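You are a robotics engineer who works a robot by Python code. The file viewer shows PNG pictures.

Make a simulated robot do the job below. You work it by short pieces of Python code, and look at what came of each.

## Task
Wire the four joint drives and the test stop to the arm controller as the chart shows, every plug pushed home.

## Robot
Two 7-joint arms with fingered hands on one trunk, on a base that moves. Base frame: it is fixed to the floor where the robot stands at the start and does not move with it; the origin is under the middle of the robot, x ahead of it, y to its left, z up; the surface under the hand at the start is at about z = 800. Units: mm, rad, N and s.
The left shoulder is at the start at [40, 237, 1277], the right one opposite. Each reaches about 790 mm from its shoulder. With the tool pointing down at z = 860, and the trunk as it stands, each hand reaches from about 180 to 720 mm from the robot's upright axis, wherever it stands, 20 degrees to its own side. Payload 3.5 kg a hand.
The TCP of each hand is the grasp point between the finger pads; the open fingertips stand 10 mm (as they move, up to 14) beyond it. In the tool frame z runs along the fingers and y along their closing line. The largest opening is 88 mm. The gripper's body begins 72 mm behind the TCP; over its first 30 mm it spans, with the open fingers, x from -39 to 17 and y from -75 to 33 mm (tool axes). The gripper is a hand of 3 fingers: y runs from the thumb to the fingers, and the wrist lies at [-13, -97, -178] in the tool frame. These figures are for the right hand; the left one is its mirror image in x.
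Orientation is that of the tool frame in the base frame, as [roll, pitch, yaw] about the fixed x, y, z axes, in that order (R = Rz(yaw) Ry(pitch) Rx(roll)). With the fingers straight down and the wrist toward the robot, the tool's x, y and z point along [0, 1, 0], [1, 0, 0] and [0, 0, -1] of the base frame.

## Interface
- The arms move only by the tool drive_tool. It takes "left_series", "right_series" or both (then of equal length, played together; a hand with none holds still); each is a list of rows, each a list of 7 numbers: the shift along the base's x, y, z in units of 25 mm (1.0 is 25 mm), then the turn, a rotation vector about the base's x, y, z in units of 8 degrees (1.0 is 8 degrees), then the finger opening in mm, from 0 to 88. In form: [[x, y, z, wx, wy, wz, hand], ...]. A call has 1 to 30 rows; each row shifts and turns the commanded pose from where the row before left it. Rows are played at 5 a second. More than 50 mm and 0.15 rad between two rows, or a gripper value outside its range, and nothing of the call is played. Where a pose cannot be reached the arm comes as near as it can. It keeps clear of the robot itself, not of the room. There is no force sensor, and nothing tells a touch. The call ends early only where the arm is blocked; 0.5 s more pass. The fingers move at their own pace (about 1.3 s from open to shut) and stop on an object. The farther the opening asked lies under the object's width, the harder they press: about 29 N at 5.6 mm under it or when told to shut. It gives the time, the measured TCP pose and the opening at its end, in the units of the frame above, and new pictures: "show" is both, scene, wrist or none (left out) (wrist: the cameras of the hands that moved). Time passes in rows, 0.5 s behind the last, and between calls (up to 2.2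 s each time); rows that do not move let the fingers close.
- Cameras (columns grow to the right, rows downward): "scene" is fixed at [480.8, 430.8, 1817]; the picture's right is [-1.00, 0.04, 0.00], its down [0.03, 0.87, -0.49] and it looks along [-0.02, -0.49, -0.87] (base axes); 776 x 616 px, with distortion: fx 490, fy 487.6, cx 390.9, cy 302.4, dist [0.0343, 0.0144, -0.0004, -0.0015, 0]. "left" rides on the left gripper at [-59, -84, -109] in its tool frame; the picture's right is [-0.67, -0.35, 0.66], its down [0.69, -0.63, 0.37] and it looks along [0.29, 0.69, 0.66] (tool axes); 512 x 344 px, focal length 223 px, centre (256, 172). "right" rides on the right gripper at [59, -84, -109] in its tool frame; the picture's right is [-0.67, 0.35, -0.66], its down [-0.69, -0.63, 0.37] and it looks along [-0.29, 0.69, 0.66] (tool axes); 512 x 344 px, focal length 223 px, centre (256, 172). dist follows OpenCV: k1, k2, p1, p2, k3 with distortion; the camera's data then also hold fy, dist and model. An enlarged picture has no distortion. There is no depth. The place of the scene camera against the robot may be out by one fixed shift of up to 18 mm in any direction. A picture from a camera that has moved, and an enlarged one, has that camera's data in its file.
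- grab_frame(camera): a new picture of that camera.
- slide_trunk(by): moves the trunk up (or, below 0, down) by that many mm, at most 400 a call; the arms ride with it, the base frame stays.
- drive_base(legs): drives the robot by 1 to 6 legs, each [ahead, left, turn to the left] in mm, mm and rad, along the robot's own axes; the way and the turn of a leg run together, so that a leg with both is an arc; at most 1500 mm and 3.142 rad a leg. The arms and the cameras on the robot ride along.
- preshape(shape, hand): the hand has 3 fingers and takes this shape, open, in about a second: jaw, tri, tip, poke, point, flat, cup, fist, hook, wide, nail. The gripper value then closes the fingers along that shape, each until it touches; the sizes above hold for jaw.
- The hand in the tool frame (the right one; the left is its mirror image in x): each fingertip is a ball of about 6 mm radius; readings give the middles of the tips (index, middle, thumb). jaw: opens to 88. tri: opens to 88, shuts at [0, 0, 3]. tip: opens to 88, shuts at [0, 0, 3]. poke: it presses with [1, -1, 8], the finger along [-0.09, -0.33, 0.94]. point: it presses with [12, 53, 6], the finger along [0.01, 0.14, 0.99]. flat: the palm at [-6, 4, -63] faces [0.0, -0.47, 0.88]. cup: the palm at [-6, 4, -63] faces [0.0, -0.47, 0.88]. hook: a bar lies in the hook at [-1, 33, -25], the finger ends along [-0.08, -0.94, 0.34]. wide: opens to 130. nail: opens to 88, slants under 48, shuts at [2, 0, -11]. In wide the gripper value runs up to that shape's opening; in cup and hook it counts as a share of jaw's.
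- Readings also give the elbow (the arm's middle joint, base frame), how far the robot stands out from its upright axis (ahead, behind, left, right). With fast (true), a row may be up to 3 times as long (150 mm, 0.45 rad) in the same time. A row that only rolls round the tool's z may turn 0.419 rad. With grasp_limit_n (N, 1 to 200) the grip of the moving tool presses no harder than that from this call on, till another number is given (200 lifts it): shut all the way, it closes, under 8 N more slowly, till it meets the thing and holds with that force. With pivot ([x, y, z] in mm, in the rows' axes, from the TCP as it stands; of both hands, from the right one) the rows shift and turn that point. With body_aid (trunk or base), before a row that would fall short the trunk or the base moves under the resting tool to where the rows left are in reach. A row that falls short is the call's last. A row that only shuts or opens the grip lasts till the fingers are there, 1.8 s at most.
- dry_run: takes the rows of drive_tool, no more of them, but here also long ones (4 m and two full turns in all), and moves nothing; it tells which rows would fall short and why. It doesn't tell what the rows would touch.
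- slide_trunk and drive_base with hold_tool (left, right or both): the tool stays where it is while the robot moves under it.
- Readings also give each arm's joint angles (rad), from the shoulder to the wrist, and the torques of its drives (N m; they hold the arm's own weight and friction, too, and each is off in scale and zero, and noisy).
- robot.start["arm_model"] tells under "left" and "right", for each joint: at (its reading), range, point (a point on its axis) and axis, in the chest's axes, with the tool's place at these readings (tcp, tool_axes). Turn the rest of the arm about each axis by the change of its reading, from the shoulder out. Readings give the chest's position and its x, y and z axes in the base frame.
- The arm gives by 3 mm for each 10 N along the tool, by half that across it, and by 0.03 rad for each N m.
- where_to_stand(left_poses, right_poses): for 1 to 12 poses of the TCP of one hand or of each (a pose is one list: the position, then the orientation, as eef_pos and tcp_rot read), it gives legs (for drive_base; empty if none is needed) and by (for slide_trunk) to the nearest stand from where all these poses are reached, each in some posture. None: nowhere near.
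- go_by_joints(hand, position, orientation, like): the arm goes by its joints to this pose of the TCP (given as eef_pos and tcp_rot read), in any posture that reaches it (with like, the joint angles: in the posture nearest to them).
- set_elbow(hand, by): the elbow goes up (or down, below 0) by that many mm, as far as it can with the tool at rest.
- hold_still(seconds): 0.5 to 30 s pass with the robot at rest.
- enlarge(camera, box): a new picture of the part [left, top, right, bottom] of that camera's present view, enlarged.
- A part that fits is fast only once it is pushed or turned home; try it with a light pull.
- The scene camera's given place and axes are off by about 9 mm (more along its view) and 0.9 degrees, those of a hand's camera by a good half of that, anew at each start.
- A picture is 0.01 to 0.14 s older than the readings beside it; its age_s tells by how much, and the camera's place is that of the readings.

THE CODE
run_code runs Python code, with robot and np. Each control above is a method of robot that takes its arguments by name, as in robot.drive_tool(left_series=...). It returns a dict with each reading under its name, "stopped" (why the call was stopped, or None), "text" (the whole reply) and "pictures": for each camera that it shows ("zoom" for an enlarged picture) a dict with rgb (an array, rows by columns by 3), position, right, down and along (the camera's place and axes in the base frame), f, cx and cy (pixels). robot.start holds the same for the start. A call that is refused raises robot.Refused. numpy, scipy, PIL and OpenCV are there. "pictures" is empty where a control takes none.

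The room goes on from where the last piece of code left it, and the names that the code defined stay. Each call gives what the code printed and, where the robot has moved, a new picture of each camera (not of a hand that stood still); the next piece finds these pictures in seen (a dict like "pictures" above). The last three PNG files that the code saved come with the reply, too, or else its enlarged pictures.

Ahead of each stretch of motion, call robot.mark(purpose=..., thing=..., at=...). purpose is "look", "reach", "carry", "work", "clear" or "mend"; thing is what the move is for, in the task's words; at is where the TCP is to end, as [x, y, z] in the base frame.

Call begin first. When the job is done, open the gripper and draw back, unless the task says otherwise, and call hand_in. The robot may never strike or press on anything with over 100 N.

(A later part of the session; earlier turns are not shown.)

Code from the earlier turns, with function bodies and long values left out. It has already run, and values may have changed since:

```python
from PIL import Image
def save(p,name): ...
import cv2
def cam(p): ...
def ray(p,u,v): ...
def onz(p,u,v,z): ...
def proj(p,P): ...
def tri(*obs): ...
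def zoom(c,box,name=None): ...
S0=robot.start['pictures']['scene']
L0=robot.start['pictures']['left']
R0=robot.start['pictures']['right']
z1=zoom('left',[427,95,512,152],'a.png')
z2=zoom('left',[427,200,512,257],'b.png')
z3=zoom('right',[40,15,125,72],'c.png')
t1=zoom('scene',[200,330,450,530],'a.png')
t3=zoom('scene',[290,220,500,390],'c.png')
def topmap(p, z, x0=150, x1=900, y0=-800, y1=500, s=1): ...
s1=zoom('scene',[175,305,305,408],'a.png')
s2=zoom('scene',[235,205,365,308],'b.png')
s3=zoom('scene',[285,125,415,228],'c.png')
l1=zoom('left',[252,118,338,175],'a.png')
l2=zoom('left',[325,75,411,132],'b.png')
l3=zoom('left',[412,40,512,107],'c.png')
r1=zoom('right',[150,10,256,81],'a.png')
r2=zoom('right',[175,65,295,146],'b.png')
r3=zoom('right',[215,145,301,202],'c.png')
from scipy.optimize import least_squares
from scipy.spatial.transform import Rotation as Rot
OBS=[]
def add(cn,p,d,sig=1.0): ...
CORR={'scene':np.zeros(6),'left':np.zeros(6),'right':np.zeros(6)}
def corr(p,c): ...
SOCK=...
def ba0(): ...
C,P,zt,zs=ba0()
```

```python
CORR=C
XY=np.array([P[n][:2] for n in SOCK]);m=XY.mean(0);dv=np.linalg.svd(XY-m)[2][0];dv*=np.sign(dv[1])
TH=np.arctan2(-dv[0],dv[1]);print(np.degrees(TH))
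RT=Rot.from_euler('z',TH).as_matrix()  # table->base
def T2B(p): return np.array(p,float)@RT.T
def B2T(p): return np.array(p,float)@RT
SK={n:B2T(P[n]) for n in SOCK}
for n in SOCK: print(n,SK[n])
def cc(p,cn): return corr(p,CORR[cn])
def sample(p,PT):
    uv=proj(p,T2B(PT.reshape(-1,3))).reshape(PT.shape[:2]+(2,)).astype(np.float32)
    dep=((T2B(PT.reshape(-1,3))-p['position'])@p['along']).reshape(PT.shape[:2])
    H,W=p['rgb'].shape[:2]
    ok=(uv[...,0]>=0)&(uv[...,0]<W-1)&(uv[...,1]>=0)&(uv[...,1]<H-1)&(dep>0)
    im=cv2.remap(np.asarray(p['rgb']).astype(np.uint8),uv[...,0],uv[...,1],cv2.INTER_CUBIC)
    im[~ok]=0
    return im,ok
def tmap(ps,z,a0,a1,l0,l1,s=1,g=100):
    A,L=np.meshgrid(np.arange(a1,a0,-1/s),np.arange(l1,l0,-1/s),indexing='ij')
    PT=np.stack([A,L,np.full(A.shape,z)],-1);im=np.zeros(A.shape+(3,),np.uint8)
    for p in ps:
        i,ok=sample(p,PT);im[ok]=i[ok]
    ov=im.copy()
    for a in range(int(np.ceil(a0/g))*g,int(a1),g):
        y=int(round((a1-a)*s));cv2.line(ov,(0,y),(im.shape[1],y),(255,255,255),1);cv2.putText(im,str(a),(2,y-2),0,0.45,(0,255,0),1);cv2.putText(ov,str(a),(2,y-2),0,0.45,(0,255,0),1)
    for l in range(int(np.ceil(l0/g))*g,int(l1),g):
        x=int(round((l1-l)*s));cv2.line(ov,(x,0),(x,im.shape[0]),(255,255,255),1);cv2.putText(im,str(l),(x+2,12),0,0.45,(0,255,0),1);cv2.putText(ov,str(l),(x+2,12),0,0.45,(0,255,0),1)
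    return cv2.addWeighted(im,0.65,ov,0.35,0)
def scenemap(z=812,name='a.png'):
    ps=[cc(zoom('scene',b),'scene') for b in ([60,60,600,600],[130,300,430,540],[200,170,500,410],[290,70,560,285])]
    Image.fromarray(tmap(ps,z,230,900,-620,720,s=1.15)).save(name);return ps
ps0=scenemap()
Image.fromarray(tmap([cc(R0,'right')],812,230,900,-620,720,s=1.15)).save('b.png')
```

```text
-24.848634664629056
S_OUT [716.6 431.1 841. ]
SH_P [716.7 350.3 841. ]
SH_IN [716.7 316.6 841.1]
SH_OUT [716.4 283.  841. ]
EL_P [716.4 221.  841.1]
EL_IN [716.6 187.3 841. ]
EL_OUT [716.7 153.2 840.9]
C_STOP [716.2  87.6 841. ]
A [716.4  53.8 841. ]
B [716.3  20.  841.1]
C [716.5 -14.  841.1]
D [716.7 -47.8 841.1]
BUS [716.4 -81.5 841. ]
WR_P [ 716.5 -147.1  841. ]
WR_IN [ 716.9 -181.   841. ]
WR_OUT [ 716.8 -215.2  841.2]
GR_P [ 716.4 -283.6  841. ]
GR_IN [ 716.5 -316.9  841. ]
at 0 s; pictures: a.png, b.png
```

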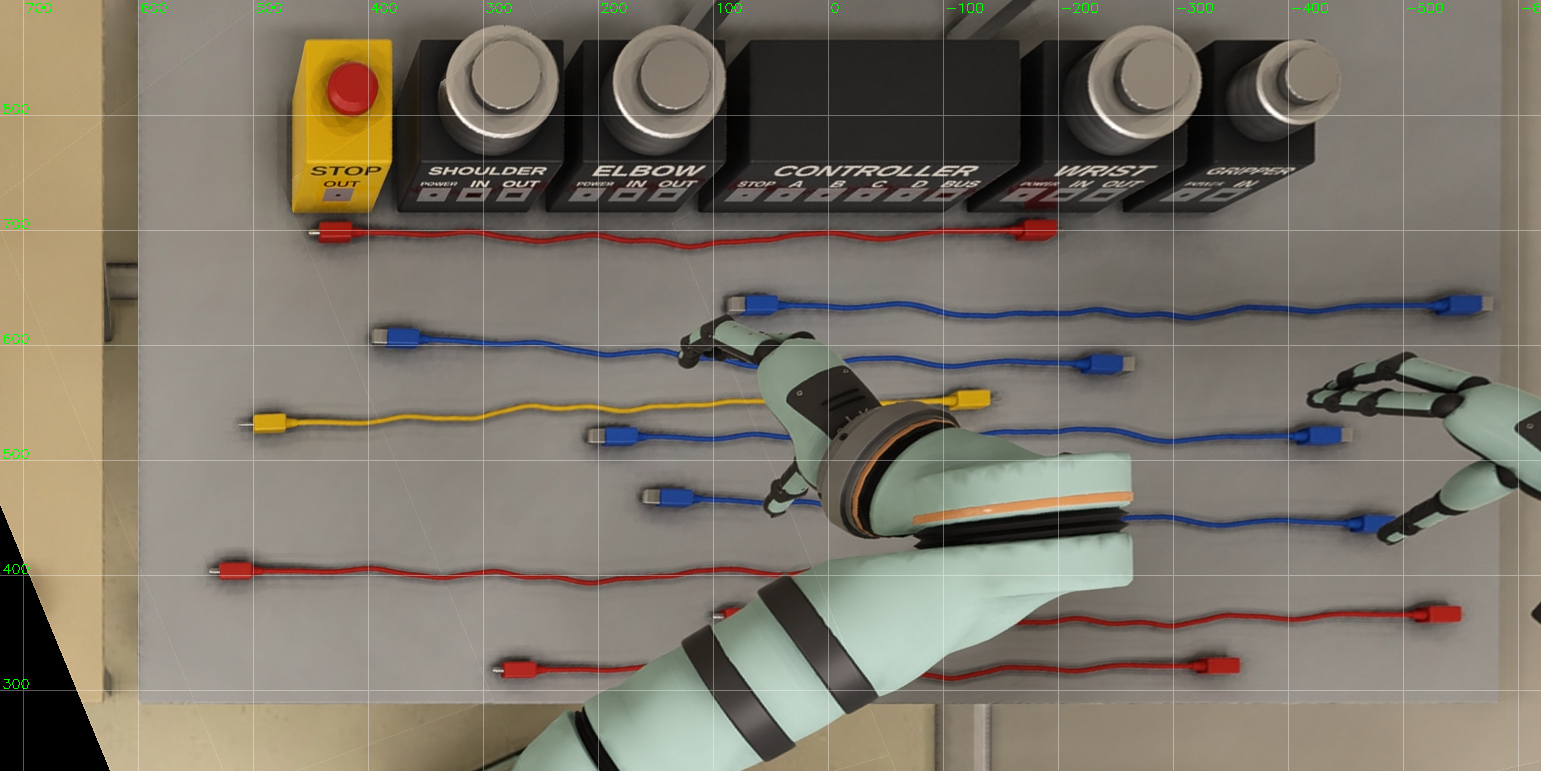

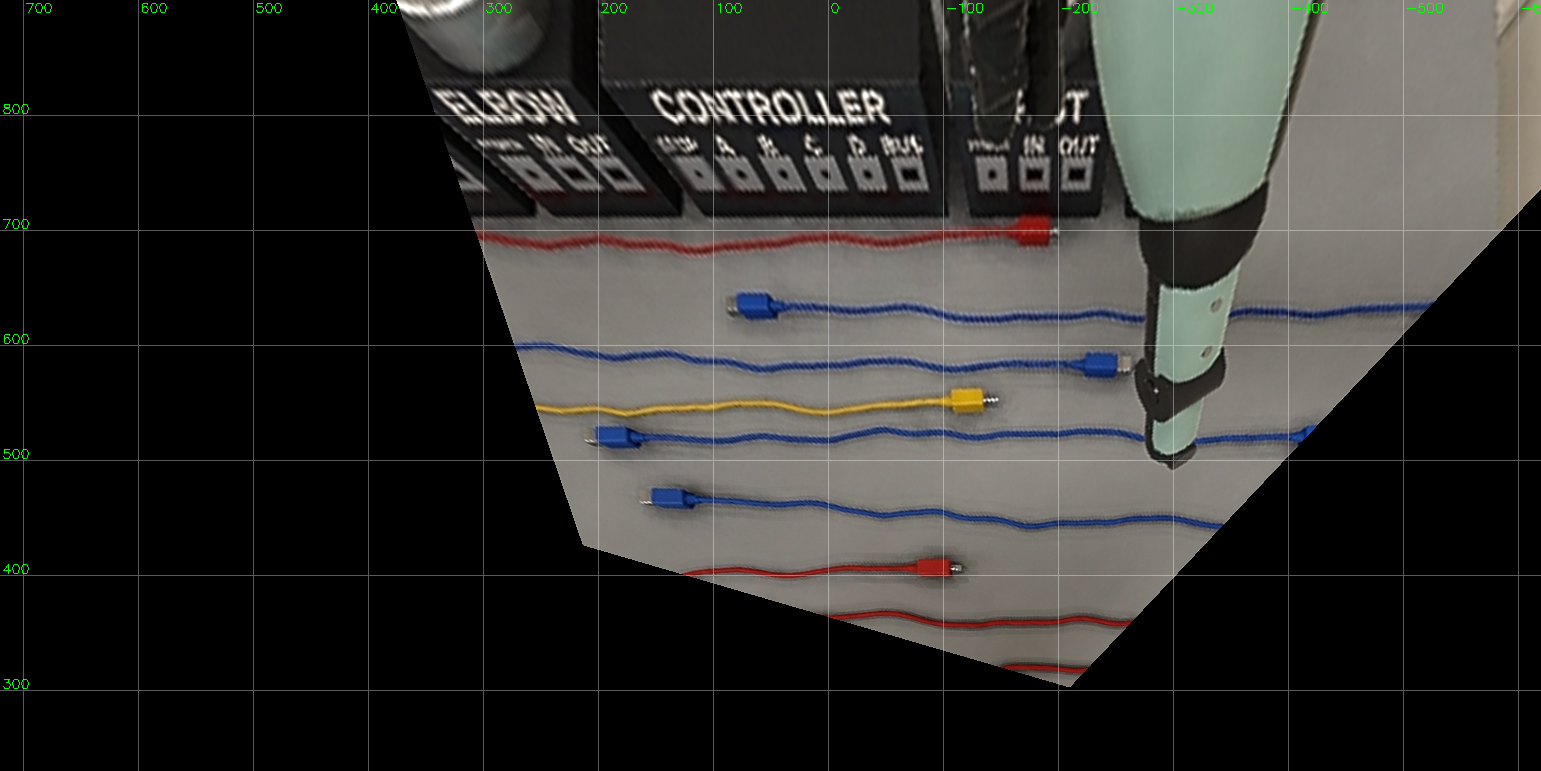

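```python
z4=zoom('right',[36,168,122,225],'a.png')
z5=zoom('right',[138,153,224,210],'b.png')
z6=zoom('scene',[415,55,545,158],'c.png')
```

```text
at 0 s; pictures: a.png, b.png, c.png
```

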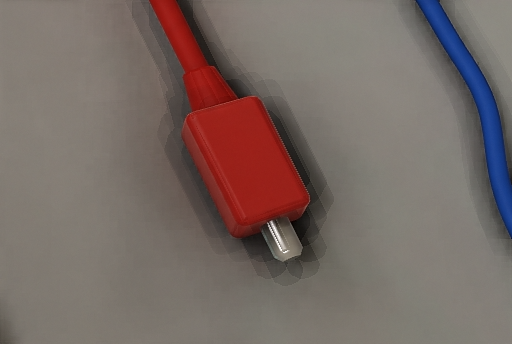

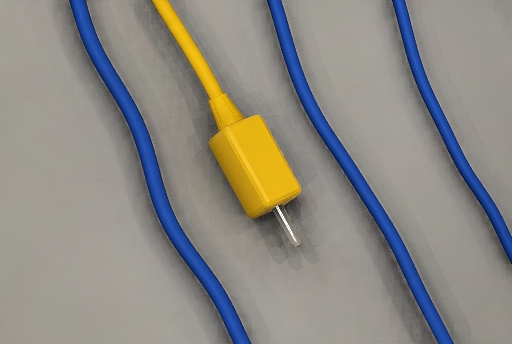

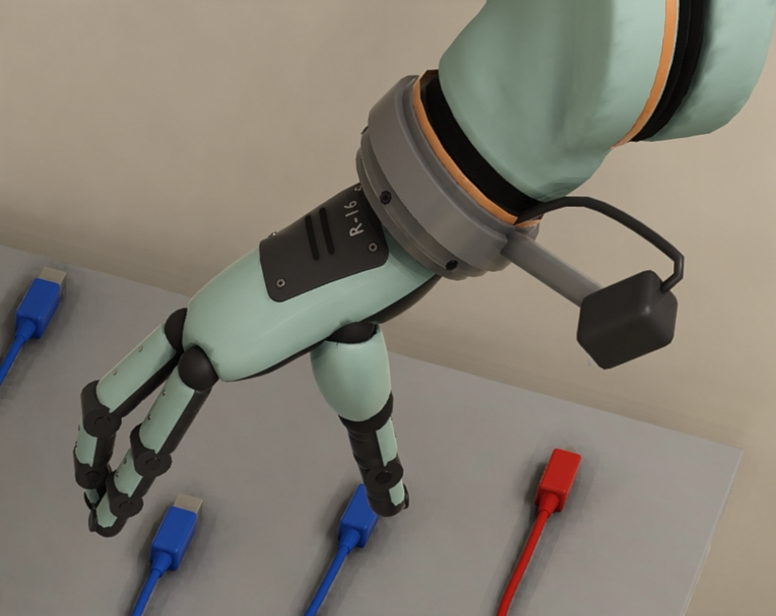

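```python
zb_=zoom('scene',[420,230,776,520],'a.png')
Sc=cc(S0,'scene')
for z in(0,100,200,300):
    print(z,[onz(Sc,u,v,z) for u,v in[(468,483),(597,480),(460,410)]])
def Rtool(hand,yaw=0,tilt=15,roll=0):
    # plug heading yaw in table frame (0 = toward the panel); returns tool rotation in table frame
    s=-1 if hand=='right' else 1
    d=np.array([1.,0,0]);x=s*d;z=np.array([0,0,-1.]);y=np.cross(z,x)
    R=np.stack([x,y,z],1)
    R=Rot.from_euler('y',-tilt,degrees=True).as_matrix()@R
    R=Rot.from_euler('x',roll,degrees=True).as_matrix()@R
    return Rot.from_euler('z',yaw,degrees=True).as_matrix()@R
print(Rtool('right').round(2).tolist(),Rtool('left').round(2).tolist())
def pose6(pT,RTool): return [float(v) for v in T2B(pT)]+[float(v) for v in Rot.from_matrix(RT@RTool).as_euler('xyz')]
r=robot.where_to_stand(left_poses=[pose6([698,425,816],Rtool('left',90)),pose6([698,350,843],Rtool('left'))],right_poses=[pose6([698,-175,816],Rtool('right',-90)),pose6([698,20,843],Rtool('right'))])
print(r['text'])
r=robot.where_to_stand(left_poses=[pose6([320,270,816],Rtool('left',90)),pose6([698,283,843],Rtool('left'))],right_poses=[pose6([320,-340,816],Rtool('right',-90)),pose6([698,-180,843],Rtool('right'))])
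print(r['text'])
```

```text
0 [array([211. , 177.1,   0. ]), array([-236.5,  183.6,    0. ]), array([210.1, -81.3,   0. ])]
100 [array([225.7, 190.7, 100. ]), array([-197. ,  196.9,  100. ]), array([224.9, -53.4, 100. ])]
200 [array([240.5, 204.4, 200. ]), array([-157.5,  210.1,  200. ]), array([239.7, -25.5, 200. ])]
300 [array([255.2, 218. , 300. ]), array([-118.1,  223.4,  300. ]), array([254.5,   2.4, 300. ])]
[[-0.97, 0.0, 0.26], [0.0, 1.0, 0.0], [-0.26, 0.0, -0.97]] [[0.97, 0.0, 0.26], [0.0, -1.0, 0.0], [0.26, 0.0, -0.97]]
legs: [[150.0, -75.0, 0.0], [0.0, 0.0, -0.262]]
by: -200.0
legs: None
by: None
at 0 s; pictures: scene, a.png
```

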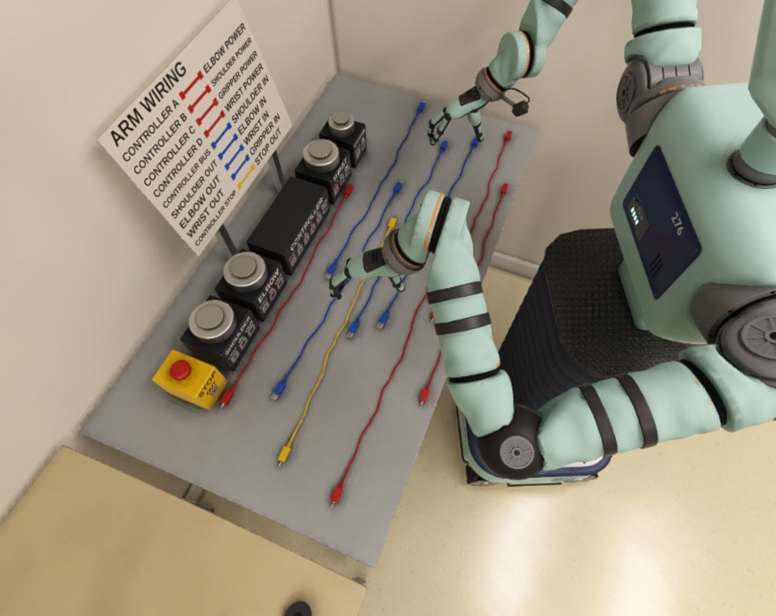

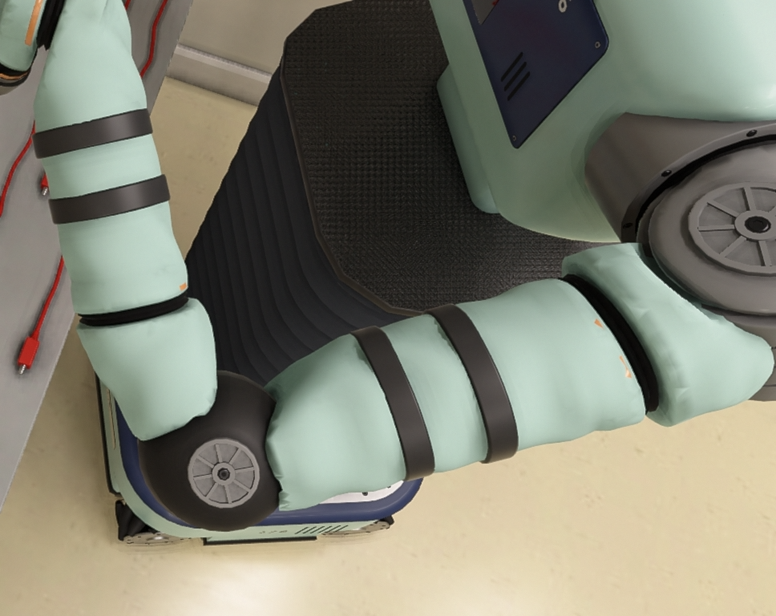

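```python
for z in(800,900,950,1000,1050):
    print(z,[onz(cc(zb_,'scene'),u,v,z) for u,v in[(286,40),(283,75),(318,235),(345,280),(318,10)]])
AM=robot.start['arm_model']
def fk(h,q,full=False):
    m=AM[h];R=np.eye(3);t=np.zeros(3);pts=[];axs=[]
    for i in range(7):
        a=np.array(m['axis'][i]);a=a/np.linalg.norm(a);p=np.array(m['point'][i])
        pts.append(R@p+t);axs.append(R@a)
        Ri=Rot.from_rotvec(a*(q[i]-m['at'][i])).as_matrix()
        t=t+R@(p-Ri@p);R=R@Ri
    pos=R@np.array(m['tcp'])+t;Rt=R@np.array(m['tool_axes']).T
    return (pos,Rt,np.array(pts),np.array(axs)) if full else (pos,Rt)
def ik(h,pos,Rt,q0,n=60):
    rg=np.array(AM[h]['range']);q=np.array(q0,float);mid=rg.mean(1);half=(rg[:,1]-rg[:,0])/2
    for it in range(n):
        p,R,pts,axs=fk(h,q,True)
        e=np.r_[pos-p,200*Rot.from_matrix(Rt@R.T).as_rotvec()]
        J=np.vstack([np.cross(axs,p-pts).T,200*axs.T])
        Ji=J.T@np.linalg.inv(J@J.T+100*np.eye(6))
        dq=Ji@e
        if it<n-12: dq+=(np.eye(7)-np.linalg.pinv(J)@J)@(-0.3*((q-mid)/half)**3)
        mx=np.abs(dq).max()
        if mx>0.3: dq*=0.3/mx
        q=np.clip(q+dq,rg[:,0]+.02,rg[:,1]-.02)
    return q,np.linalg.norm(e),pts[3]
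CH_R=np.array(robot.start['chest axes']).T;CH_P=np.array(robot.start['chest position'])
def reach(h,pT,RTool,stand,dz,q0=None):
    # stand (a,l,heading deg) in the table frame
    Rs=Rot.from_euler('z',stand[2],degrees=True).as_matrix()
    p=Rs.T@(np.array(pT,float)-[stand[0],stand[1],0]);R=Rs.T@RTool
    p=CH_R.T@(p-CH_P-[0,0,dz]);R=CH_R.T@R
    if q0 is None: q0=robot.start[h+'_joint angles']
    q,e,el=ik(h,p,R,q0)
    return q,e,Rs@(CH_R@el+CH_P+[0,0,dz])+[stand[0],stand[1],0]
np.set_printoptions(precision=2,suppress=True,linewidth=160)
for dz in(-100,-200):
  for h,pT,yaw in[('right',[698,-175,816],-90),('right',[698,20,843],0),('right',[698,-317,843],0),('right',[320,-340,816],-90),('right',[450,-300,816],-90),('left',[698,425,816],90),('left',[698,350,843],0),('left',[698,50,843],0),('left',[320,270,816],90),('left',[450,300,816],90)]:
    q,e,el=reach(h,pT,Rtool(h,yaw),(90,50,0),dz);print(dz,h,pT,yaw,q,round(e,1),el.round())
```

```text
800 [array([  71.2, -255.4,  800. ]), array([  83.9, -207.4,  800. ]), array([ 85.2,  -6.9, 800. ]), array([ 67.9,  44.6, 800. ]), array([  25. , -296.4,  800. ])]
900 [array([ 111.4, -188.3,  900. ]), array([ 122.9, -145. ,  900. ]), array([124.1,  35.7, 900. ]), array([108.4,  82.2, 900. ]), array([  69.8, -225.2,  900. ])]
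950 [array([ 131.6, -154.7,  950. ]), array([ 142.4, -113.8,  950. ]), array([143.5,  57. , 950. ]), array([128.7, 100.9, 950. ]), array([  92.2, -189.6,  950. ])]
1000 [array([ 151.7, -121.1, 1000. ]), array([ 161.9,  -82.6, 1000. ]), array([ 162.9,   78.3, 1000. ]), array([ 149. ,  119.7, 1000. ]), array([ 114.6, -154. , 1000. ])]
1050 [array([ 171.8,  -87.5, 1050. ]), array([ 181.4,  -51.4, 1050. ]), array([ 182.4,   99.6, 1050. ]), array([ 169.3,  138.4, 1050. ]), array([ 137.1, -118.3, 1050. ])]
-100 right [698, -175, 816] -90 [-1.13  2.55  0.77  1.51  0.96 -0.69  2.04] 326.3 [ 291. -380. 1300.]
-100 right [698, 20, 843] 0 [-1.13  2.55  0.83  1.37  0.53  0.41  0.68] 397.9 [ 291. -379. 1302.]
-100 right [698, -317, 843] 0 [-1.13  2.55  0.41  0.82  0.38  1.33  0.18] 348.0 [ 287. -388. 1295.]
-100 right [320, -340, 816] -90 [-0.31  1.66 -0.64  2.49  0.25 -1.2   1.8 ] 1.6 [ 102. -493. 1173.]
-100 right [450, -300, 816] -90 [ 0.07  1.16 -0.52  2.24  0.71 -1.48  1.32] 0.0 [ 146. -461. 1033.]
-100 left [698, 425, 816] 90 [ 0.76  0.78 -0.65  1.18  0.86 -1.16  0.73] 0.0 [ 324.  462. 1024.]
-100 left [698, 350, 843] 0 [ 0.99  0.47  0.11  0.54  1.55 -1.79 -1.34] 0.0 [ 386.  381. 1047.]
-100 left [698, 50, 843] 0 [ 1.11  0.13 -0.49  0.64  1.52 -1.29 -0.98] 0.0 [ 400.  257. 1045.]
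-100 left [320, 270, 816] 90 [-0.4   0.43 -0.57  2.49  0.18 -1.88  1.04] 35.1 [ -0. 396. 904.]
-100 left [450, 300, 816] 90 [ 0.12  0.71 -0.55  2.28  0.66 -1.93  1.33] 0.0 [164. 474. 931.]
-200 right [698, -175, 816] -90 [-1.13  2.55  0.92  1.48  1.36 -0.81  1.58] 240.9 [ 292. -377. 1204.]
-200 right [698, 20, 843] 0 [-1.13  2.55  0.93  1.31 -0.07  0.54  1.25] 332.7 [ 292. -377. 1204.]
-200 right [698, -317, 843] 0 [-1.13  2.55  0.48  0.71  0.13  1.46  0.38] 268.5 [ 288. -386. 1195.]
-200 right [320, -340, 816] -90 [ 0.49  2.25 -1.31  2.49  0.33 -0.96  1.91] 149.9 [  92. -444. 1231.]
-200 right [450, -300, 816] -90 [-0.97  2.36  0.48  2.34  0.81 -1.01  1.98] 0.0 [ 241. -416. 1209.]
-200 left [698, 425, 816] 90 [ 0.89  0.95 -0.7   1.36  1.1  -1.38  0.83] 0.0 [331. 489. 979.]
-200 left [698, 350, 843] 0 [ 1.02  0.63 -0.13  0.81  1.9  -1.94 -0.99] 0.0 [382. 415. 972.]
-200 left [698, 50, 843] 0 [ 1.2   0.26 -0.56  0.88  1.66 -1.47 -0.68] 0.0 [415. 284. 977.]
-200 left [320, 270, 816] 90 [ 1.13  1.23 -1.69  2.49  1.44 -2.59  2.89] 177.0 [ 310.  527. 1051.]
-200 left [450, 300, 816] 90 [ 0.81  1.24 -1.04  2.49  1.22 -2.01  1.97] 0.0 [ 278.  543. 1012.]
at 0 s; pictures: none, as the robot has not moved
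```

```python
import time
zbc=cc(zb_,'scene')
print('baseboard foot',[B2T(onz(zbc,u,v,0)) for u,v in[(168,76),(258,104)]])
print('table corners',[B2T(onz(Sc,u,v,807)) for u,v in[(338,73),(538,123),(375,566),(82,432)]])
Lc=cc(L0,'left');Rc=cc(R0,'right')
print('chart BL',(lambda t:(B2T(t[0]),t[1]))(tri((Sc,197,256),(Lc,320,36))))
print('chart BR',(lambda t:(B2T(t[0]),t[1]))(tri((Sc,292,127),(Rc,316,128))))
print('chart TR',(lambda t:(B2T(t[0]),t[1]))(tri((Sc,235,-3),(Rc,492,72))))
def cmask(rgb,col):
    a=np.asarray(rgb).astype(np.float32);r,g,b=a[...,0],a[...,1],a[...,2]
    if col=='red': return (r-np.maximum(g,b))/(r+20)>0.40
    if col=='blue': return (b-r)/(b+20)>0.35
    return ((np.minimum(r,g*1.25)-b)/(r+20)>0.5)&(g>0.55*r)
from scipy.spatial import ConvexHull
_sp=np.array([[i,j,k] for i in(-1,0,1) for j in(-1,0,1) for k in(-1,0,1) if (i,j,k)!=(0,0,0)],float);_sp/=np.linalg.norm(_sp,axis=1)[:,None]
def bodypts(L,W,H,r=1.5):
    # plug frame: x toward the tip, origin at the middle of the body's front face
    c=np.array([[x,y,z] for x in(-r,-L+r) for y in(-W/2+r,W/2-r) for z in(-H/2+r,H/2-r)])
    return (c[:,None]+r*_sp[None]).reshape(-1,3)
def cyl(x0,r0,x1,r1,n=16):
    t=np.arange(n)*2*np.pi/n
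    return np.vstack([np.stack([np.full(n,x),r*np.cos(t),r*np.sin(t)],1) for x,r in((x0,r0),(x1,r1))])
def sdist(uv,pts):
    eq=ConvexHull(uv).equations
    return (pts@eq[:,:2].T+eq[:,2]).max(1)
def contour(p,col):
    m=cmask(p['rgb'],col).astype(np.uint8);m=cv2.morphologyEx(m,cv2.MORPH_CLOSE,np.ones((3,3),np.uint8));m=cv2.morphologyEx(m,cv2.MORPH_OPEN,np.ones((3,3),np.uint8))
    m2=cv2.resize(m,None,fx=2,fy=2,interpolation=cv2.INTER_NEAREST)
    cs,_=cv2.findContours(m2,cv2.RETR_EXTERNAL,cv2.CHAIN_APPROX_NONE)
    if not cs: return np.zeros((0,2))
    c=(np.vstack([x[:,0] for x in cs])-0.5)/2
    H,W=m.shape;return c[(c[:,0]>1)&(c[:,0]<W-2)&(c[:,1]>1)&(c[:,1]<H-2)][::2]
ZT=807.
def fitdims(views,col,a,l,yaw,d0):
    cs=[contour(p,col) for p in views];nv=len(views)
    def pr(x,i,pts):
        R=Rot.from_euler('z',x[3+3*i+2],degrees=True).as_matrix()
        return proj(views[i],T2B(pts@R.T+[x[3+3*i],x[4+3*i],ZT+x[2]/2]))
    x=np.r_[d0,np.ravel([[a[i],l[i],yaw[i]] for i in range(nv)])].astype(float)
    for thr in(4,2,1,.7):
        sel=[]
        for i in range(nv):
            sc=views[i]['f']/np.linalg.norm(T2B([x[3+3*i],x[4+3*i],ZT])-views[i]['position'])
            d=sdist(pr(x,i,bodypts(*x[:3])),cs[i])/sc;db=sdist(pr(x,i,cyl(-x[0],4.5,-x[0]-14,3.5)),cs[i])/sc
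            sel.append((cs[i][(abs(d)<thr)&(db>0.5)],sc))
        s=least_squares(lambda x:np.concatenate([sdist(pr(x,i,bodypts(*x[:3])),sel[i][0])/sel[i][1] for i in range(nv)]),x,loss='soft_l1',f_scale=.3,diff_step=None,x_scale=1.);x=s.x
    print(col,x,np.std(s.fun));return x
z4c,z5c,z1c,z2c,z3c=cc(z4,'right'),cc(z5,'right'),cc(z1,'left'),cc(z2,'left'),cc(z3,'right')
s1c,s2c,s3c=[cc(s,'scene') for s in(s1,s2,s3)]
xr=fitdims([z4c,s1c,cc(l1,'left'),cc(r3,'right'),s3c],'red',[406,698,698,698,698],[-105,441,441,-191,-191],[-90,90,90,-90,-90],[26,14,12])
xb=fitdims([z1c,z2c,z3c,s1c,s2c],'blue',[633,467,467,606,633],[74,148,148,385,74],[90]*5,[28,15,10])
xy=fitdims([z5c,cc(t1,'scene'),s3c],'yellow',[552,532,552],[-133,499,-133],[-90,90,-90],[26,14,12])
```

```text
baseboard foot [array([ 308.12, -645.82,    0.  ]), array([ 119.91, -650.02,    0.  ])]
table corners [array([ 927.68, -597.81,  807.  ]), array([ 301.82, -615.37,  807.  ]), array([289.37, 595.76, 807.  ]), array([929.38, 597.16, 807.  ])]
chart BL (array([855.12, 210.54, 952.2 ]), [0.1, 0.1])
chart BR (array([ 813.43, -153.62,  984.49]), [16.0, 16.0])
chart TR (array([ 910.69, -206.26, 1246.56]), [3.0, 3.0])
red [  27.25   13.5    13.92  406.23 -107.78  -89.66  697.24  442.85   90.14  696.93  441.56   90.2   697.95 -193.66  -89.33  698.99 -192.52  -90.46] 0.1851037181835528
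blue [ 27.11  13.52  13.32 633.37  74.7   89.97 467.18 148.47  87.85 466.84 146.36  88.03 605.77 384.38  88.09 633.8   75.05  90.05] 0.14348227348403123
yellow [  27.1    13.8    12.89  551.92 -136.41  -87.83  531.34  499.74   92.22  552.62 -135.46  -88.37] 0.18402452507757286
at 0 s; pictures: none, as the robot has not moved
```

```python
print(proj(zbc,[[162,-83,z] for z in(1000,800,600,400,300)]))
LAST=dict(robot.start)
def upd(r):
    global LAST
    LAST=r;return r
def stand():
    x,y,h=LAST['robot x, y, heading'];p=B2T([x,y,0]);return np.array([p[0],p[1],np.degrees(h-TH)])
def leg_to(a,l,hd=0):
    s=stand();d=np.array([a-s[0],l-s[1]]);th=np.radians(hd-s[2]);m=np.radians(s[2])+th/2
    v=np.array([[np.cos(m),np.sin(m)],[-np.sin(m),np.cos(m)]])@d
    if abs(th)>1e-3: v*=(th/2)/np.sin(th/2)
    return [float(v[0]),float(v[1]),float(th)]
def tcp(h,r=None):
    r=r or LAST
    return B2T(r[h+'_eef_pos']),RT.T@Rot.from_euler('xyz',r[h+'_tcp_rot']).as_matrix()
def status(r=None):
    r=r or LAST
    print('t',r['clock'],'stopped',r['stopped'],'stand',stand())
    for h in('left','right'):
        p,R=tcp(h,r);print(h,p,'w',r[h+'_gripper_width'],'elbow',B2T(r[h+'_elbow']).round(),'q',np.array(r[h+'_joint angles']))
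robot.mark(purpose='reach',thing='red lead nearest the boxes',at=[float(v) for v in T2B([680,425,880])])
print(leg_to(90,100))
r=upd(robot.drive_base(legs=[leg_to(90,100)]));status()
if not r['stopped']:
    r=upd(robot.slide_trunk(by=-150));status();print(r['text'])
```

```text
[[282.83  74.61]
 [233.57 174.01]
 [197.53 246.72]
 [170.03 302.22]
 [158.58 325.32]]
[110.04052738428588, 79.19112696851187, -0.43169048952297395]
t 2.2 stopped None stand [88.99 96.97  0.04]
left [ 592.76  132.12 1131.1 ] w 87.7 elbow [ 413.  392. 1189.] q [ 1.2   0.47 -0.76  1.79  1.49 -2.3   1.97]
right [ 404.75 -266.48 1061.4 ] w 87.5 elbow [ 145. -370. 1461.] q [ 0.01  2.33 -0.51  2.51  0.62 -0.47  1.88]
t 4.5 stopped None stand [88.9  96.93  0.04]
left [591.09 133.11 983.5 ] w 87.7 elbow [ 465.  429. 1151.] q [ 1.7   0.78 -1.19  1.99  1.67 -1.96  2.19]
right [ 413.42 -268.31  868.9 ] w 87.5 elbow [ 248. -320. 1330.] q [-0.15  2.56 -0.47  2.52 -0.04 -0.41  2.62]
clock: 4.5
left_eef_pos: [592.3, -127.6, 983.5]
left_tcp_rot: [-3.136, -0.002, 1.141]
left_gripper_width: 87.7
left_shape: jaw
left_fingertips: [[-5.5, 49.3, 1.6], [8.9, 50.2, 3.1], [-0.2, -49.5, 0.3]]
left_joint angles: [1.696, 0.784, -1.194, 1.991, 1.674, -1.963, 2.187]
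left_joint torques: [13.78, 3.15, 5.18, -0.27, -0.13, -0.15, 0.07]
left_elbow: [601.9, 193.7, 1151.3]
right_eef_pos: [262.4, -417.2, 868.9]
right_tcp_rot: [-3.019, -0.004, 1.14]
right_gripper_width: 87.5
right_shape: jaw
right_fingertips: [[5.7, 48.5, 1.3], [-9.3, 49.3, 3.3], [0.2, -50.1, 0.7]]
right_joint angles: [-0.15, 2.562, -0.475, 2.524, -0.04, -0.405, 2.615]
right_joint torques: [5.19, 5.0, 2.0, -0.26, -0.13, -0.28, 0.04]
right_elbow: [90.4, -394.1, 1329.9]
trunk travel left (down, up): [-191.0, 264.0]
robot x, y, heading: [121.4, 50.6, -0.433]
stands out: [565.0, 251.0, 386.0, 491.0]
chest position: [148.4, 38.7, 1111.1]
chest axes: [[0.8926, -0.4105, -0.1864], [0.418, 0.9084, 0.0008], [0.169, -0.0787, 0.9825]]
at 5 s; pictures: scene, right, left
```

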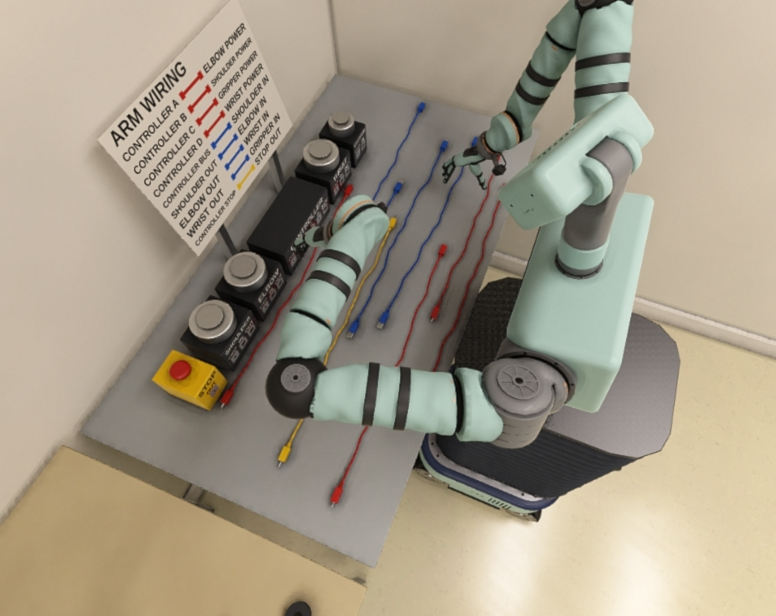

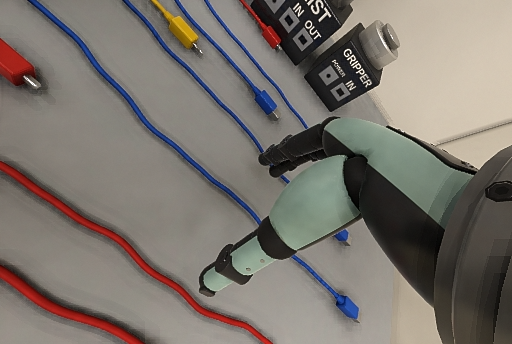

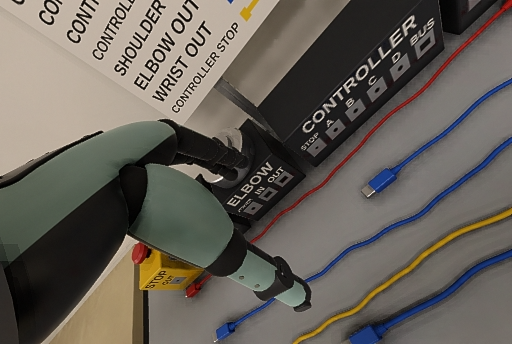

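```python
FULL={}
def frames(cams=('left','right')):
    for c in cams: FULL[c]=robot.grab_frame(camera=c)['pictures'][c]
    return FULL
def zoomat(cn,PT,w=86,name=None):
    p=cc(FULL[cn],cn);u,v=proj(p,T2B(PT))[0];H,W=p['rgb'].shape[:2]
    if cn=='scene': w=max(w,130)
    h=w*H/W
    u=np.clip(u,w/2,W-w/2);v=np.clip(v,h/2,H-h/2)
    return zoom(cn,[round(u-w/2),round(v-h/2),round(u+w/2),round(v+h/2)],name)
def panel(p,l0,z0,a=None,half=16,s=8):
    a=PA if a is None else a
    Z,L=np.meshgrid(z0+half-(np.arange(2*half*s)+.5)/s,l0+half-(np.arange(2*half*s)+.5)/s,indexing='ij')
    return sample(p,np.stack([np.full(Z.shape,a),L,Z],-1))
PA=716.5
def findsock(praw,cn,n,show=None):
    p=cc(praw,cn);c=SK[n];s=8;half=18
    im,ok=panel(p,c[1],c[2],c[0],half,s)
    g=cv2.GaussianBlur(im.astype(np.float32).mean(2),(0,0),1.2)
    usb=n.endswith('_IN') or n=='BUS' or (n.endswith('_OUT') and n!='S_OUT')
    cen=g[(half-9)*s:(half+9)*s,(half-9)*s:(half+9)*s];plate=np.percentile(cen,70);dark=np.percentile(cen,1)
    m=((g<(plate+dark)/2)&ok).astype(np.uint8)
    k,lab,st,ce=cv2.connectedComponentsWithStats(m)
    best=None
    for i in range(1,k):
        w,h,ar=st[i,2]/s,st[i,3]/s,st[i,4]/s/s;d=np.hypot(*(ce[i]-half*s+.5))/s
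        good=(11<w<17 and 4.5<h<10 and ar>.78*w*h) if usb else (2.8<w<8.5 and abs(w-h)<1.3 and .66<ar/(w*h)<.88)
        if good and d<8 and (best is None or d<best[0]): best=(d,ce[i],w,h)
    if show is not None:
        o=im.copy()
        if best: cv2.drawMarker(o,tuple(int(round(x)) for x in best[1]),(0,255,0),cv2.MARKER_CROSS,12)
        cv2.putText(o,n,(2,14),0,.5,(255,255,0),1);show.append(cv2.resize(o,(144,144),interpolation=cv2.INTER_AREA))
    if best is None: return None
    X=np.array([c[0],c[1]+half-(best[1][0]+.5)/s,c[2]+half-(best[1][1]+.5)/s])
    return X,proj(p,T2B(X))[0],best[2],best[3]
OB2=[];VIEW=[0]
def harvest(cn,names=None,show=None,maxd=2000,quiet=False):
    p=cc(FULL[cn],cn);H,W=p['rgb'].shape[:2];VIEW[0]+=1;out={}
    for n in names or SOCK:
        X=T2B(SK[n]);u,v=proj(p,X)[0];dep=(X-p['position'])@p['along']
        if dep<30 or not(6<u<W-6 and 6<v<H-6) or np.linalg.norm(X-p['position'])>maxd: continue
        z=zoomat(cn,SK[n],w=max(86,p['f']*40/dep*1.6));f=findsock(z,cn,n,show)
        if f is not None:
            OB2.append((cn,VIEW[0],cam(z),n,f[1][0],f[1][1]));out[n]=f[0]-SK[n]
    if not quiet: print(cn,{k:v[1:].round(1).tolist() for k,v in out.items()})
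    return out
def sheet(ims,name,n=9):
    if not ims: return
    ims=ims+[np.zeros_like(ims[0])]*(-len(ims)%n) if len(ims)>n else ims
    Image.fromarray(np.vstack([np.hstack(ims[i:i+n]) for i in range(0,len(ims),n)])).save(name)
frames(('left','right','scene'));sh=[]
for cn in('left','right','scene'): harvest(cn,show=sh)
for cn,zs in(('left',(l1,l2,l3)),('right',(r1,r2,r3))):
    VIEW[0]+=1
    for z in zs:
        for n in SOCK:
            u,v=proj(cc(z,cn),T2B(SK[n]))[0]
            if 15<u<497 and 15<v<329:
                f=findsock(z,cn,n,sh)
                if f is not None: OB2.append((cn,VIEW[0],cam(z),n,f[1][0],f[1][1]));print(n,f[2],f[3],end=';')
sheet(sh,'a.png',10)
```

```text
left {'S_OUT': [-4.0, -0.6], 'EL_P': [-2.1, -0.2], 'EL_IN': [-1.8, -0.3], 'EL_OUT': [-1.4, -0.3], 'C_STOP': [-1.3, 0.3], 'A': [-1.1, 0.2], 'B': [-1.0, 0.2], 'C': [-0.8, 0.0], 'D': [-0.9, -0.2], 'BUS': [-0.7, 0.4]}
right {'WR_IN': [-1.4, -0.4], 'WR_OUT': [-1.0, -0.6], 'GR_P': [-1.1, -0.2], 'GR_IN': [-1.5, -0.2]}
scene {'S_OUT': [-0.1, 0.1], 'SH_P': [0.0, 0.1], 'SH_IN': [-0.1, -0.3], 'SH_OUT': [-0.2, 0.5], 'EL_P': [0.1, 0.3], 'EL_IN': [-0.2, -0.1], 'EL_OUT': [-0.1, -0.2], 'C_STOP': [0.2, 0.7], 'D': [-0.1, -0.2], 'BUS': [0.3, 0.7], 'WR_P': [-0.2, 0.2], 'WR_IN': [-0.9, -1.0], 'WR_OUT': [-0.2, -0.6], 'GR_P': [0.3, 0.4], 'GR_IN': [-0.3, 0.2]}
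S_OUT 4.375 4.125;SH_P 6.5 6.25;SH_IN 13.0 8.75;SH_OUT 12.875 8.75;EL_P 6.5 6.25;EL_IN 13.0 8.75;EL_OUT 12.875 8.75;C_STOP 4.5 4.25;A 6.625 6.375;B 6.5 6.25;EL_P 6.375 6.25;EL_IN 12.75 8.875;EL_OUT 13.0 9.0;C_STOP 4.25 4.125;C_STOP 4.375 4.125;A 6.375 6.125;B 6.375 6.25;C 6.375 6.125;D 6.375 6.25;BUS 12.875 9.0;WR_P 6.625 6.5;WR_IN 12.875 8.875;WR_OUT 13.0 8.875;
at 5 s; pictures: a.png
```

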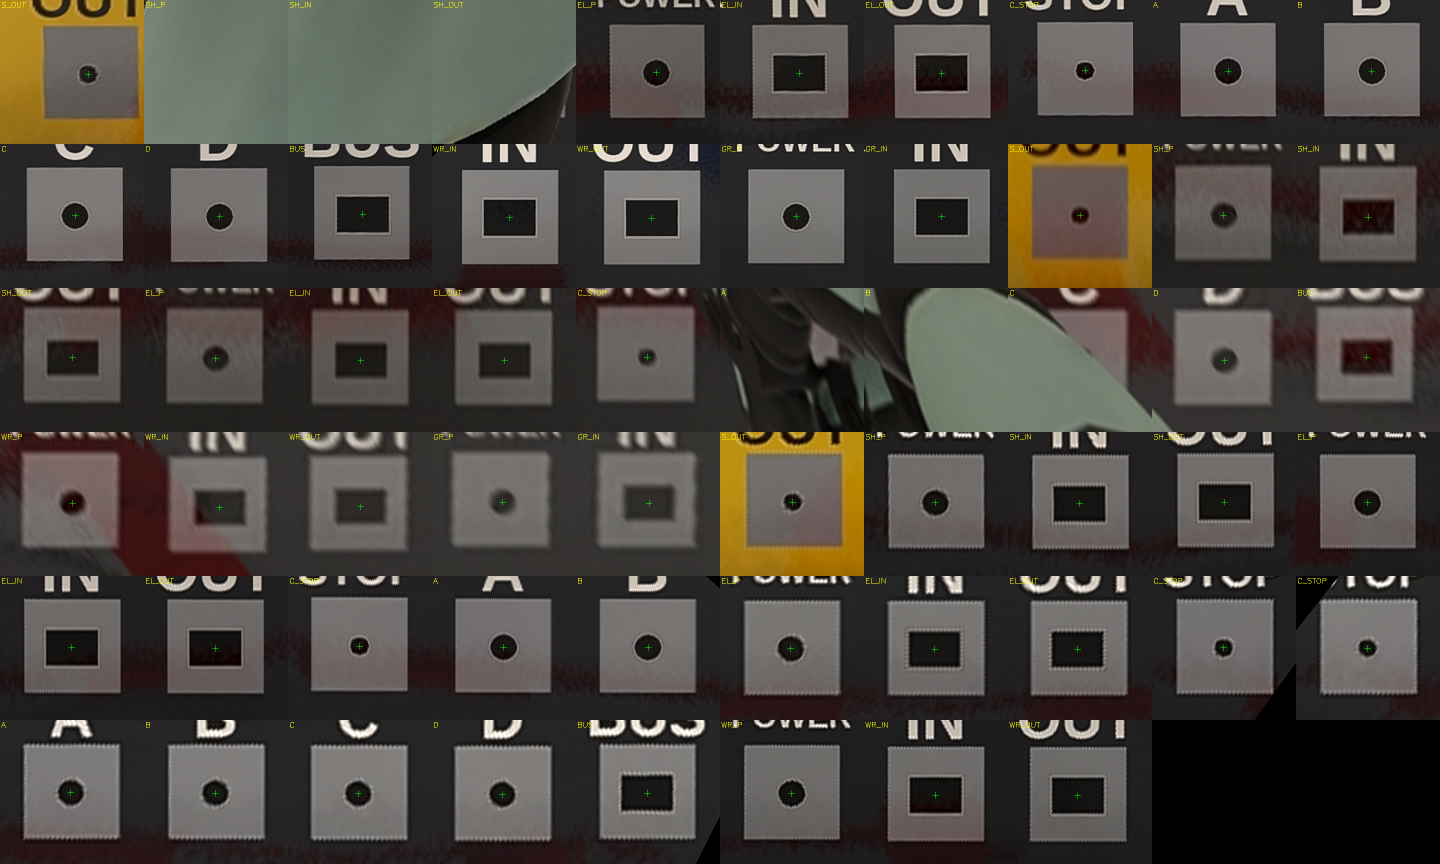

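```python
BOX={'S_OUT':(0,0),'SH_P':(1,0),'SH_IN':(1,1),'SH_OUT':(1,2),'EL_P':(2,0),'EL_IN':(2,1),'EL_OUT':(2,2),'C_STOP':(3,0),'A':(3,1),'B':(3,2),'C':(3,3),'D':(3,4),'BUS':(3,5),'WR_P':(4,0),'WR_IN':(4,1),'WR_OUT':(4,2),'GR_P':(5,0),'GR_IN':(5,1)}
OBC=[o for o in OBS if o[2] not in SOCK and o[2] not in('shTR','stTL')]
def pj(pos,R,f,cx,cy,X):
    d=np.einsum('nij,ni->nj',R,X-pos);return np.stack([f*d[:,0]/d[:,2]+cx,f*d[:,1]/d[:,2]+cy],1),d[:,2]
def ba(sp=0.4,sr=0.0015,verbose=True):
    global CORR,SK,ZT,PA,VC
    cn3=['scene','left','right'];cnames=sorted({o[2] for o in OBC});views=sorted({o[1] for o in OB2 if o[0]!='scene'})
    v0={'left':min(o[1] for o in OB2 if o[0]=='left' and abs(o[2]['position'][2]-L0['position'][2])<.5),'right':min(o[1] for o in OB2 if o[0]=='right' and abs(o[2]['position'][2]-R0['position'][2])<.5)}
    al=[(o[0],o[1],o[2],o[3],o[4],o[5],None) for o in OB2]+[(o[0],v0.get(o[0],-1),o[1],o[2],o[3],o[4],o[5]) for o in OBC]
    pos=np.array([o[2]['position'] for o in al]);R=np.array([np.stack([o[2]['right'],o[2]['down'],o[2]['along']],1) for o in al]);U,_,Vt=np.linalg.svd(R);R=U@Vt
    f,cx,cy=[np.array([o[2][k] for o in al]) for k in('f','cx','cy')];uv=np.array([[o[4],o[5]] for o in al])
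    ci=np.array([cn3.index(o[0]) for o in al]);vi=np.array([views.index(o[1]) if o[1] in views else len(views) for o in al])
    names=SOCK+cnames;pi=np.array([names.index(o[3]) for o in al])
    sg=np.array([(1.0 if o[0]=='scene' else .7) if o[6] is None else o[6] for o in al])
    k6=np.array([1,1,1,.01,.01,.01]);nv=len(views)
    def un(x):
        C=x[:18].reshape(3,6)*k6;a0,sl,zs,pitch,zt=x[18:23];bl=x[23:29];ba_=x[29:35];V=np.vstack([x[35:35+6*nv].reshape(-1,6)*k6,np.zeros(6)]);Pc=x[35+6*nv:].reshape(-1,3)
        S=np.array([[a0+ba_[BOX[n][0]]+sl*(bl[BOX[n][0]]-pitch*BOX[n][1])/1000,bl[BOX[n][0]]-pitch*BOX[n][1],zs] for n in SOCK])
        return C,S,V,Pc,zt,pitch,ba_
    def res(x):
        C,S,V,Pc,zt,pitch,ba_=un(x);X=np.vstack([T2B(S),Pc])[pi];c=C[ci]+V[vi]
        p2=pos+np.einsum('nij,nj->ni',R,c[:,:3]);R2=R@Rot.from_rotvec(c[:,3:]).as_matrix()
        q,dep=pj(p2,R2,f,cx,cy,X);s=np.sqrt(sg**2+(0.06*f/dep)**2)
        r=[((q-uv)/s[:,None]).ravel(),C[0]/[9,9,12,.009,.009,.009],(C[1:]/[3,3,3.5,.005,.005,.005]).ravel(),(V[:-1]/[sp,sp,sp,sr,sr,sr]).ravel(),ba_/.15,[(pitch-34)/.1]]
        r.append([(Pc[i,2]-zt)/.7 for i,n in enumerate(cnames) if n[2]=='B'])
        return np.concatenate(r)
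    x0=np.r_[np.ravel([CORR[c]/k6 for c in cn3]),PA,0,SK['A'][2],34,ZT,[SK[n][1] for n in SOCK if BOX[n][1]==0],np.zeros(6+6*nv),np.ravel([P[n] for n in cnames])]
    s=least_squares(res,x0,loss='soft_l1',f_scale=2.);C,S,V,Pc,zt,pitch,ba_=un(s.x)
    CORR=dict(zip(cn3,C));SK=dict(zip(SOCK,S));ZT=zt;PA=s.x[18];VC=dict(zip(views,V))
    sd=np.sqrt(np.diag(np.linalg.inv(s.jac.T@s.jac)))
    print('cost',round(s.cost,1),'dof',len(s.fun)-len(s.x),'a0,slope,zs,pitch,zt',s.x[18:23],'sd',sd[18:23],'l',s.x[23:29],'sd',sd[26])
    if verbose:
        for c in cn3: print(c,CORR[c][:3],np.degrees(CORR[c][3:]),'sd',sd[6*cn3.index(c):6*cn3.index(c)+6])
        print('view corr rms',V[:-1,:3].std(),np.degrees(V[:-1,3:].std()))
ba()
def chest():
    return B2T(LAST['chest position']),RT.T@np.array(LAST['chest axes']).T
def reach(h,pT,RTool,q0=None,shift=(0,0,0)):
    cp,cR=chest();cp=cp+np.array(shift)
    if q0 is None: q0=[0.8,0.8,-0.65,1.3,1.0,-1.4,0.8]
    q,e,el=ik(h,cR.T@(np.array(pT,float)-cp),cR.T@RTool,q0)
    return q,round(e,1),(cR@el+cp).round()
print(chest())
for h,pT,yaw in[('right',[680,-175,860],-90),('right',[698,20,843],0),('right',[698,-317,843],0),('right',[636,-553,816],-90),('left',[680,425,860],90),('left',[698,350,843],0),('left',[698,50,843],0)]:
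    print(h,pT,yaw,*reach(h,pT,Rtool(h,yaw)))
```

```text
cost 13.5 dof 129 a0,slope,zs,pitch,zt [716.54   0.34 838.93  34.   804.59] sd [1.99 3.67 2.8  0.08 2.91] l [ 431.76  350.71  220.61   86.58 -149.38 -286.36] sd 2.111872228019106
scene [ 1.48 -3.65  4.51] [-1.04 -0.05  0.44] sd [5.47 4.52 3.95 0.35 0.46 0.43]
left [1.27 2.08 3.14] [-0.37 -0.15  0.11] sd [2.09 1.99 2.31 0.37 0.27 0.27]
right [ 3.35  2.94 -4.  ] [-0.01  0.12  0.02] sd [2.28 1.98 2.12 0.35 0.32 0.26]
view corr rms 0.07230501824741861 0.029959171789752027
(array([ 118.4 ,   97.48, 1111.1 ]), array([[ 0.98, -0.  ,  0.19],
       [ 0.  ,  1.  , -0.  ],
       [-0.19,  0.  ,  0.98]]))
right [680, -175, 860] -90 [ 1.07  1.04 -0.88  1.78  1.15 -1.64  1.35] 0.0 [ 381. -345. 1033.]
right [698, 20, 843] 0 [ 1.1   0.58 -0.64  1.31  1.74 -1.41 -0.62] 0.0 [ 428. -234.  976.]
right [698, -317, 843] 0 [ 1.01  0.79  0.08  0.72  1.94 -2.08 -1.18] 0.0 [ 397. -309.  998.]
right [636, -553, 816] -90 [ 0.54  1.13 -0.03  1.    1.35 -1.07 -0.15] 0.0 [ 278. -399.  995.]
left [680, 425, 860] 90 [ 0.99  1.13 -0.81  1.75  1.15 -1.52  1.2 ] 0.0 [ 356.  567. 1038.]
left [698, 350, 843] 0 [ 0.94  0.78 -0.36  1.23  1.97 -1.65 -0.88] 0.0 [386. 502. 974.]
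left [698, 50, 843] 0 [ 1.27  0.3  -0.75  1.09  1.59 -1.3  -0.53] 0.0 [452. 338. 990.]
at 5 s; pictures: none, as the robot has not moved
```

```python
def jpath(h,q1,n=10):
    cp,cR=chest();q0=np.array(LAST[h+'_joint angles'])
    for s in np.linspace(0,1,n+1):
        p,R,pts,ax=fk(h,q0+(q1-q0)*s,True);Rw=cR@R
        print(round(s,1),(cR@p+cp).round(),'z-axis',Rw[:,2],'elbow',(cR@pts[3]+cp).round(),'wrist',(cR@pts[5]+cp).round())
q1=reach('right',[620,-175,900],Rtool('right',-90))[0];print(q1);jpath('right',q1)
CMD={}
def sync(h):
    CMD[h]=tcp(h)+(LAST[h+'_gripper_width'],)
def rows_from(path,start):
    # path: list of (pT,RTool,w); one row each
    p0,R0_=start[0],start[1];rows=[]
    for p,R,w in path:
        d=T2B(np.array(p)-p0)/25;rv=np.degrees(RT@Rot.from_matrix(R@R0_.T).as_rotvec())/8
        rows.append([float(v) for v in d]+[float(v) for v in rv]+[float(w)]);p0,R0_=np.array(p,float),R
    return rows
def seg(s,e,n=None,step=40,rstep=0.13,ease=False):
    p0,R0_,w0=s;p1,R1,w1=e;p0=np.array(p0,float);p1=np.array(p1,float);rv=Rot.from_matrix(R1@R0_.T).as_rotvec()
    if n is None: n=max(1,int(np.ceil(max(np.linalg.norm(p1-p0)/step,np.linalg.norm(rv)/rstep))))
    ts=np.arange(1,n+1)/n
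    if ease: ts=1-(1-ts)**1.5
    return [(p0+(p1-p0)*t,Rot.from_rotvec(rv*t).as_matrix()@R0_,w0+(w1-w0)*t) for t in ts]
sync('left');sync('right')
pl=seg(CMD['left'],([650,425,890],Rtool('left',90),30),n=10);pr_=seg(CMD['right'],([650,-175,890],Rtool('right',-90),30),n=10)
print(robot.dry_run(left_series=rows_from(pl,CMD['left']),right_series=rows_from(pr_,CMD['right']))['text'])
```

```text
[ 1.19  1.26 -1.02  2.07  1.31 -1.71  1.57]
0.0 [ 411. -266.  872.] z-axis [-0.12  0.   -0.99] elbow [ 250. -319. 1331.] wrist [ 337. -279. 1060.]
0.1 [ 456. -287.  891.] z-axis [ 0.06 -0.01 -1.  ] elbow [ 224. -349. 1315.] wrist [ 347. -290. 1062.]
0.2 [ 490. -308.  906.] z-axis [ 0.2  -0.04 -0.98] elbow [ 205. -375. 1291.] wrist [ 359. -298. 1061.]
0.3 [ 516. -325.  915.] z-axis [ 0.28 -0.08 -0.96] elbow [ 196. -398. 1261.] wrist [ 374. -301. 1058.]
0.4 [ 538. -334.  917.] z-axis [ 0.31 -0.11 -0.94] elbow [ 196. -416. 1228.] wrist [ 391. -298. 1053.]
0.5 [ 556. -333.  913.] z-axis [ 0.3  -0.13 -0.94] elbow [ 206. -427. 1194.] wrist [ 412. -290. 1048.]
0.6 [ 573. -321.  905.] z-axis [ 0.27 -0.14 -0.95] elbow [ 225. -432. 1161.] wrist [ 435. -274. 1046.]
0.7 [ 589. -296.  897.] z-axis [ 0.2  -0.14 -0.97] elbow [ 252. -430. 1134.] wrist [ 460. -251. 1046.]
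0.8 [ 603. -262.  892.] z-axis [ 0.13 -0.16 -0.98] elbow [ 286. -420. 1112.] wrist [ 484. -221. 1051.]
0.9 [ 614. -221.  893.] z-axis [ 0.06 -0.19 -0.98] elbow [ 322. -402. 1098.] wrist [ 506. -184. 1061.]
1.0 [ 620. -175.  900.] z-axis [-0.   -0.26 -0.97] elbow [ 360. -377. 1093.] wrist [ 523. -141. 1075.]
right hand would fall short: row 10 (row 10: joint 1, 2 at its end (1 is at the shoulder); short by 19.0 mm and 0.017 rad; another posture of the arm reaches the last pose; with body_aid the robot looks for a place from which the rows are in reach)
left fingertips at the last pose, as now bent (base frame): [[811.0, 87.0, 887.0], [818.0, 100.0, 890.0], [724.0, 134.0, 889.0]]
right fingertips at the last pose, as now bent (base frame): [[563.0, -447.0, 887.0], [558.0, -460.0, 890.0], [471.0, -409.0, 890.0]]
at 5 s; pictures: scene
```

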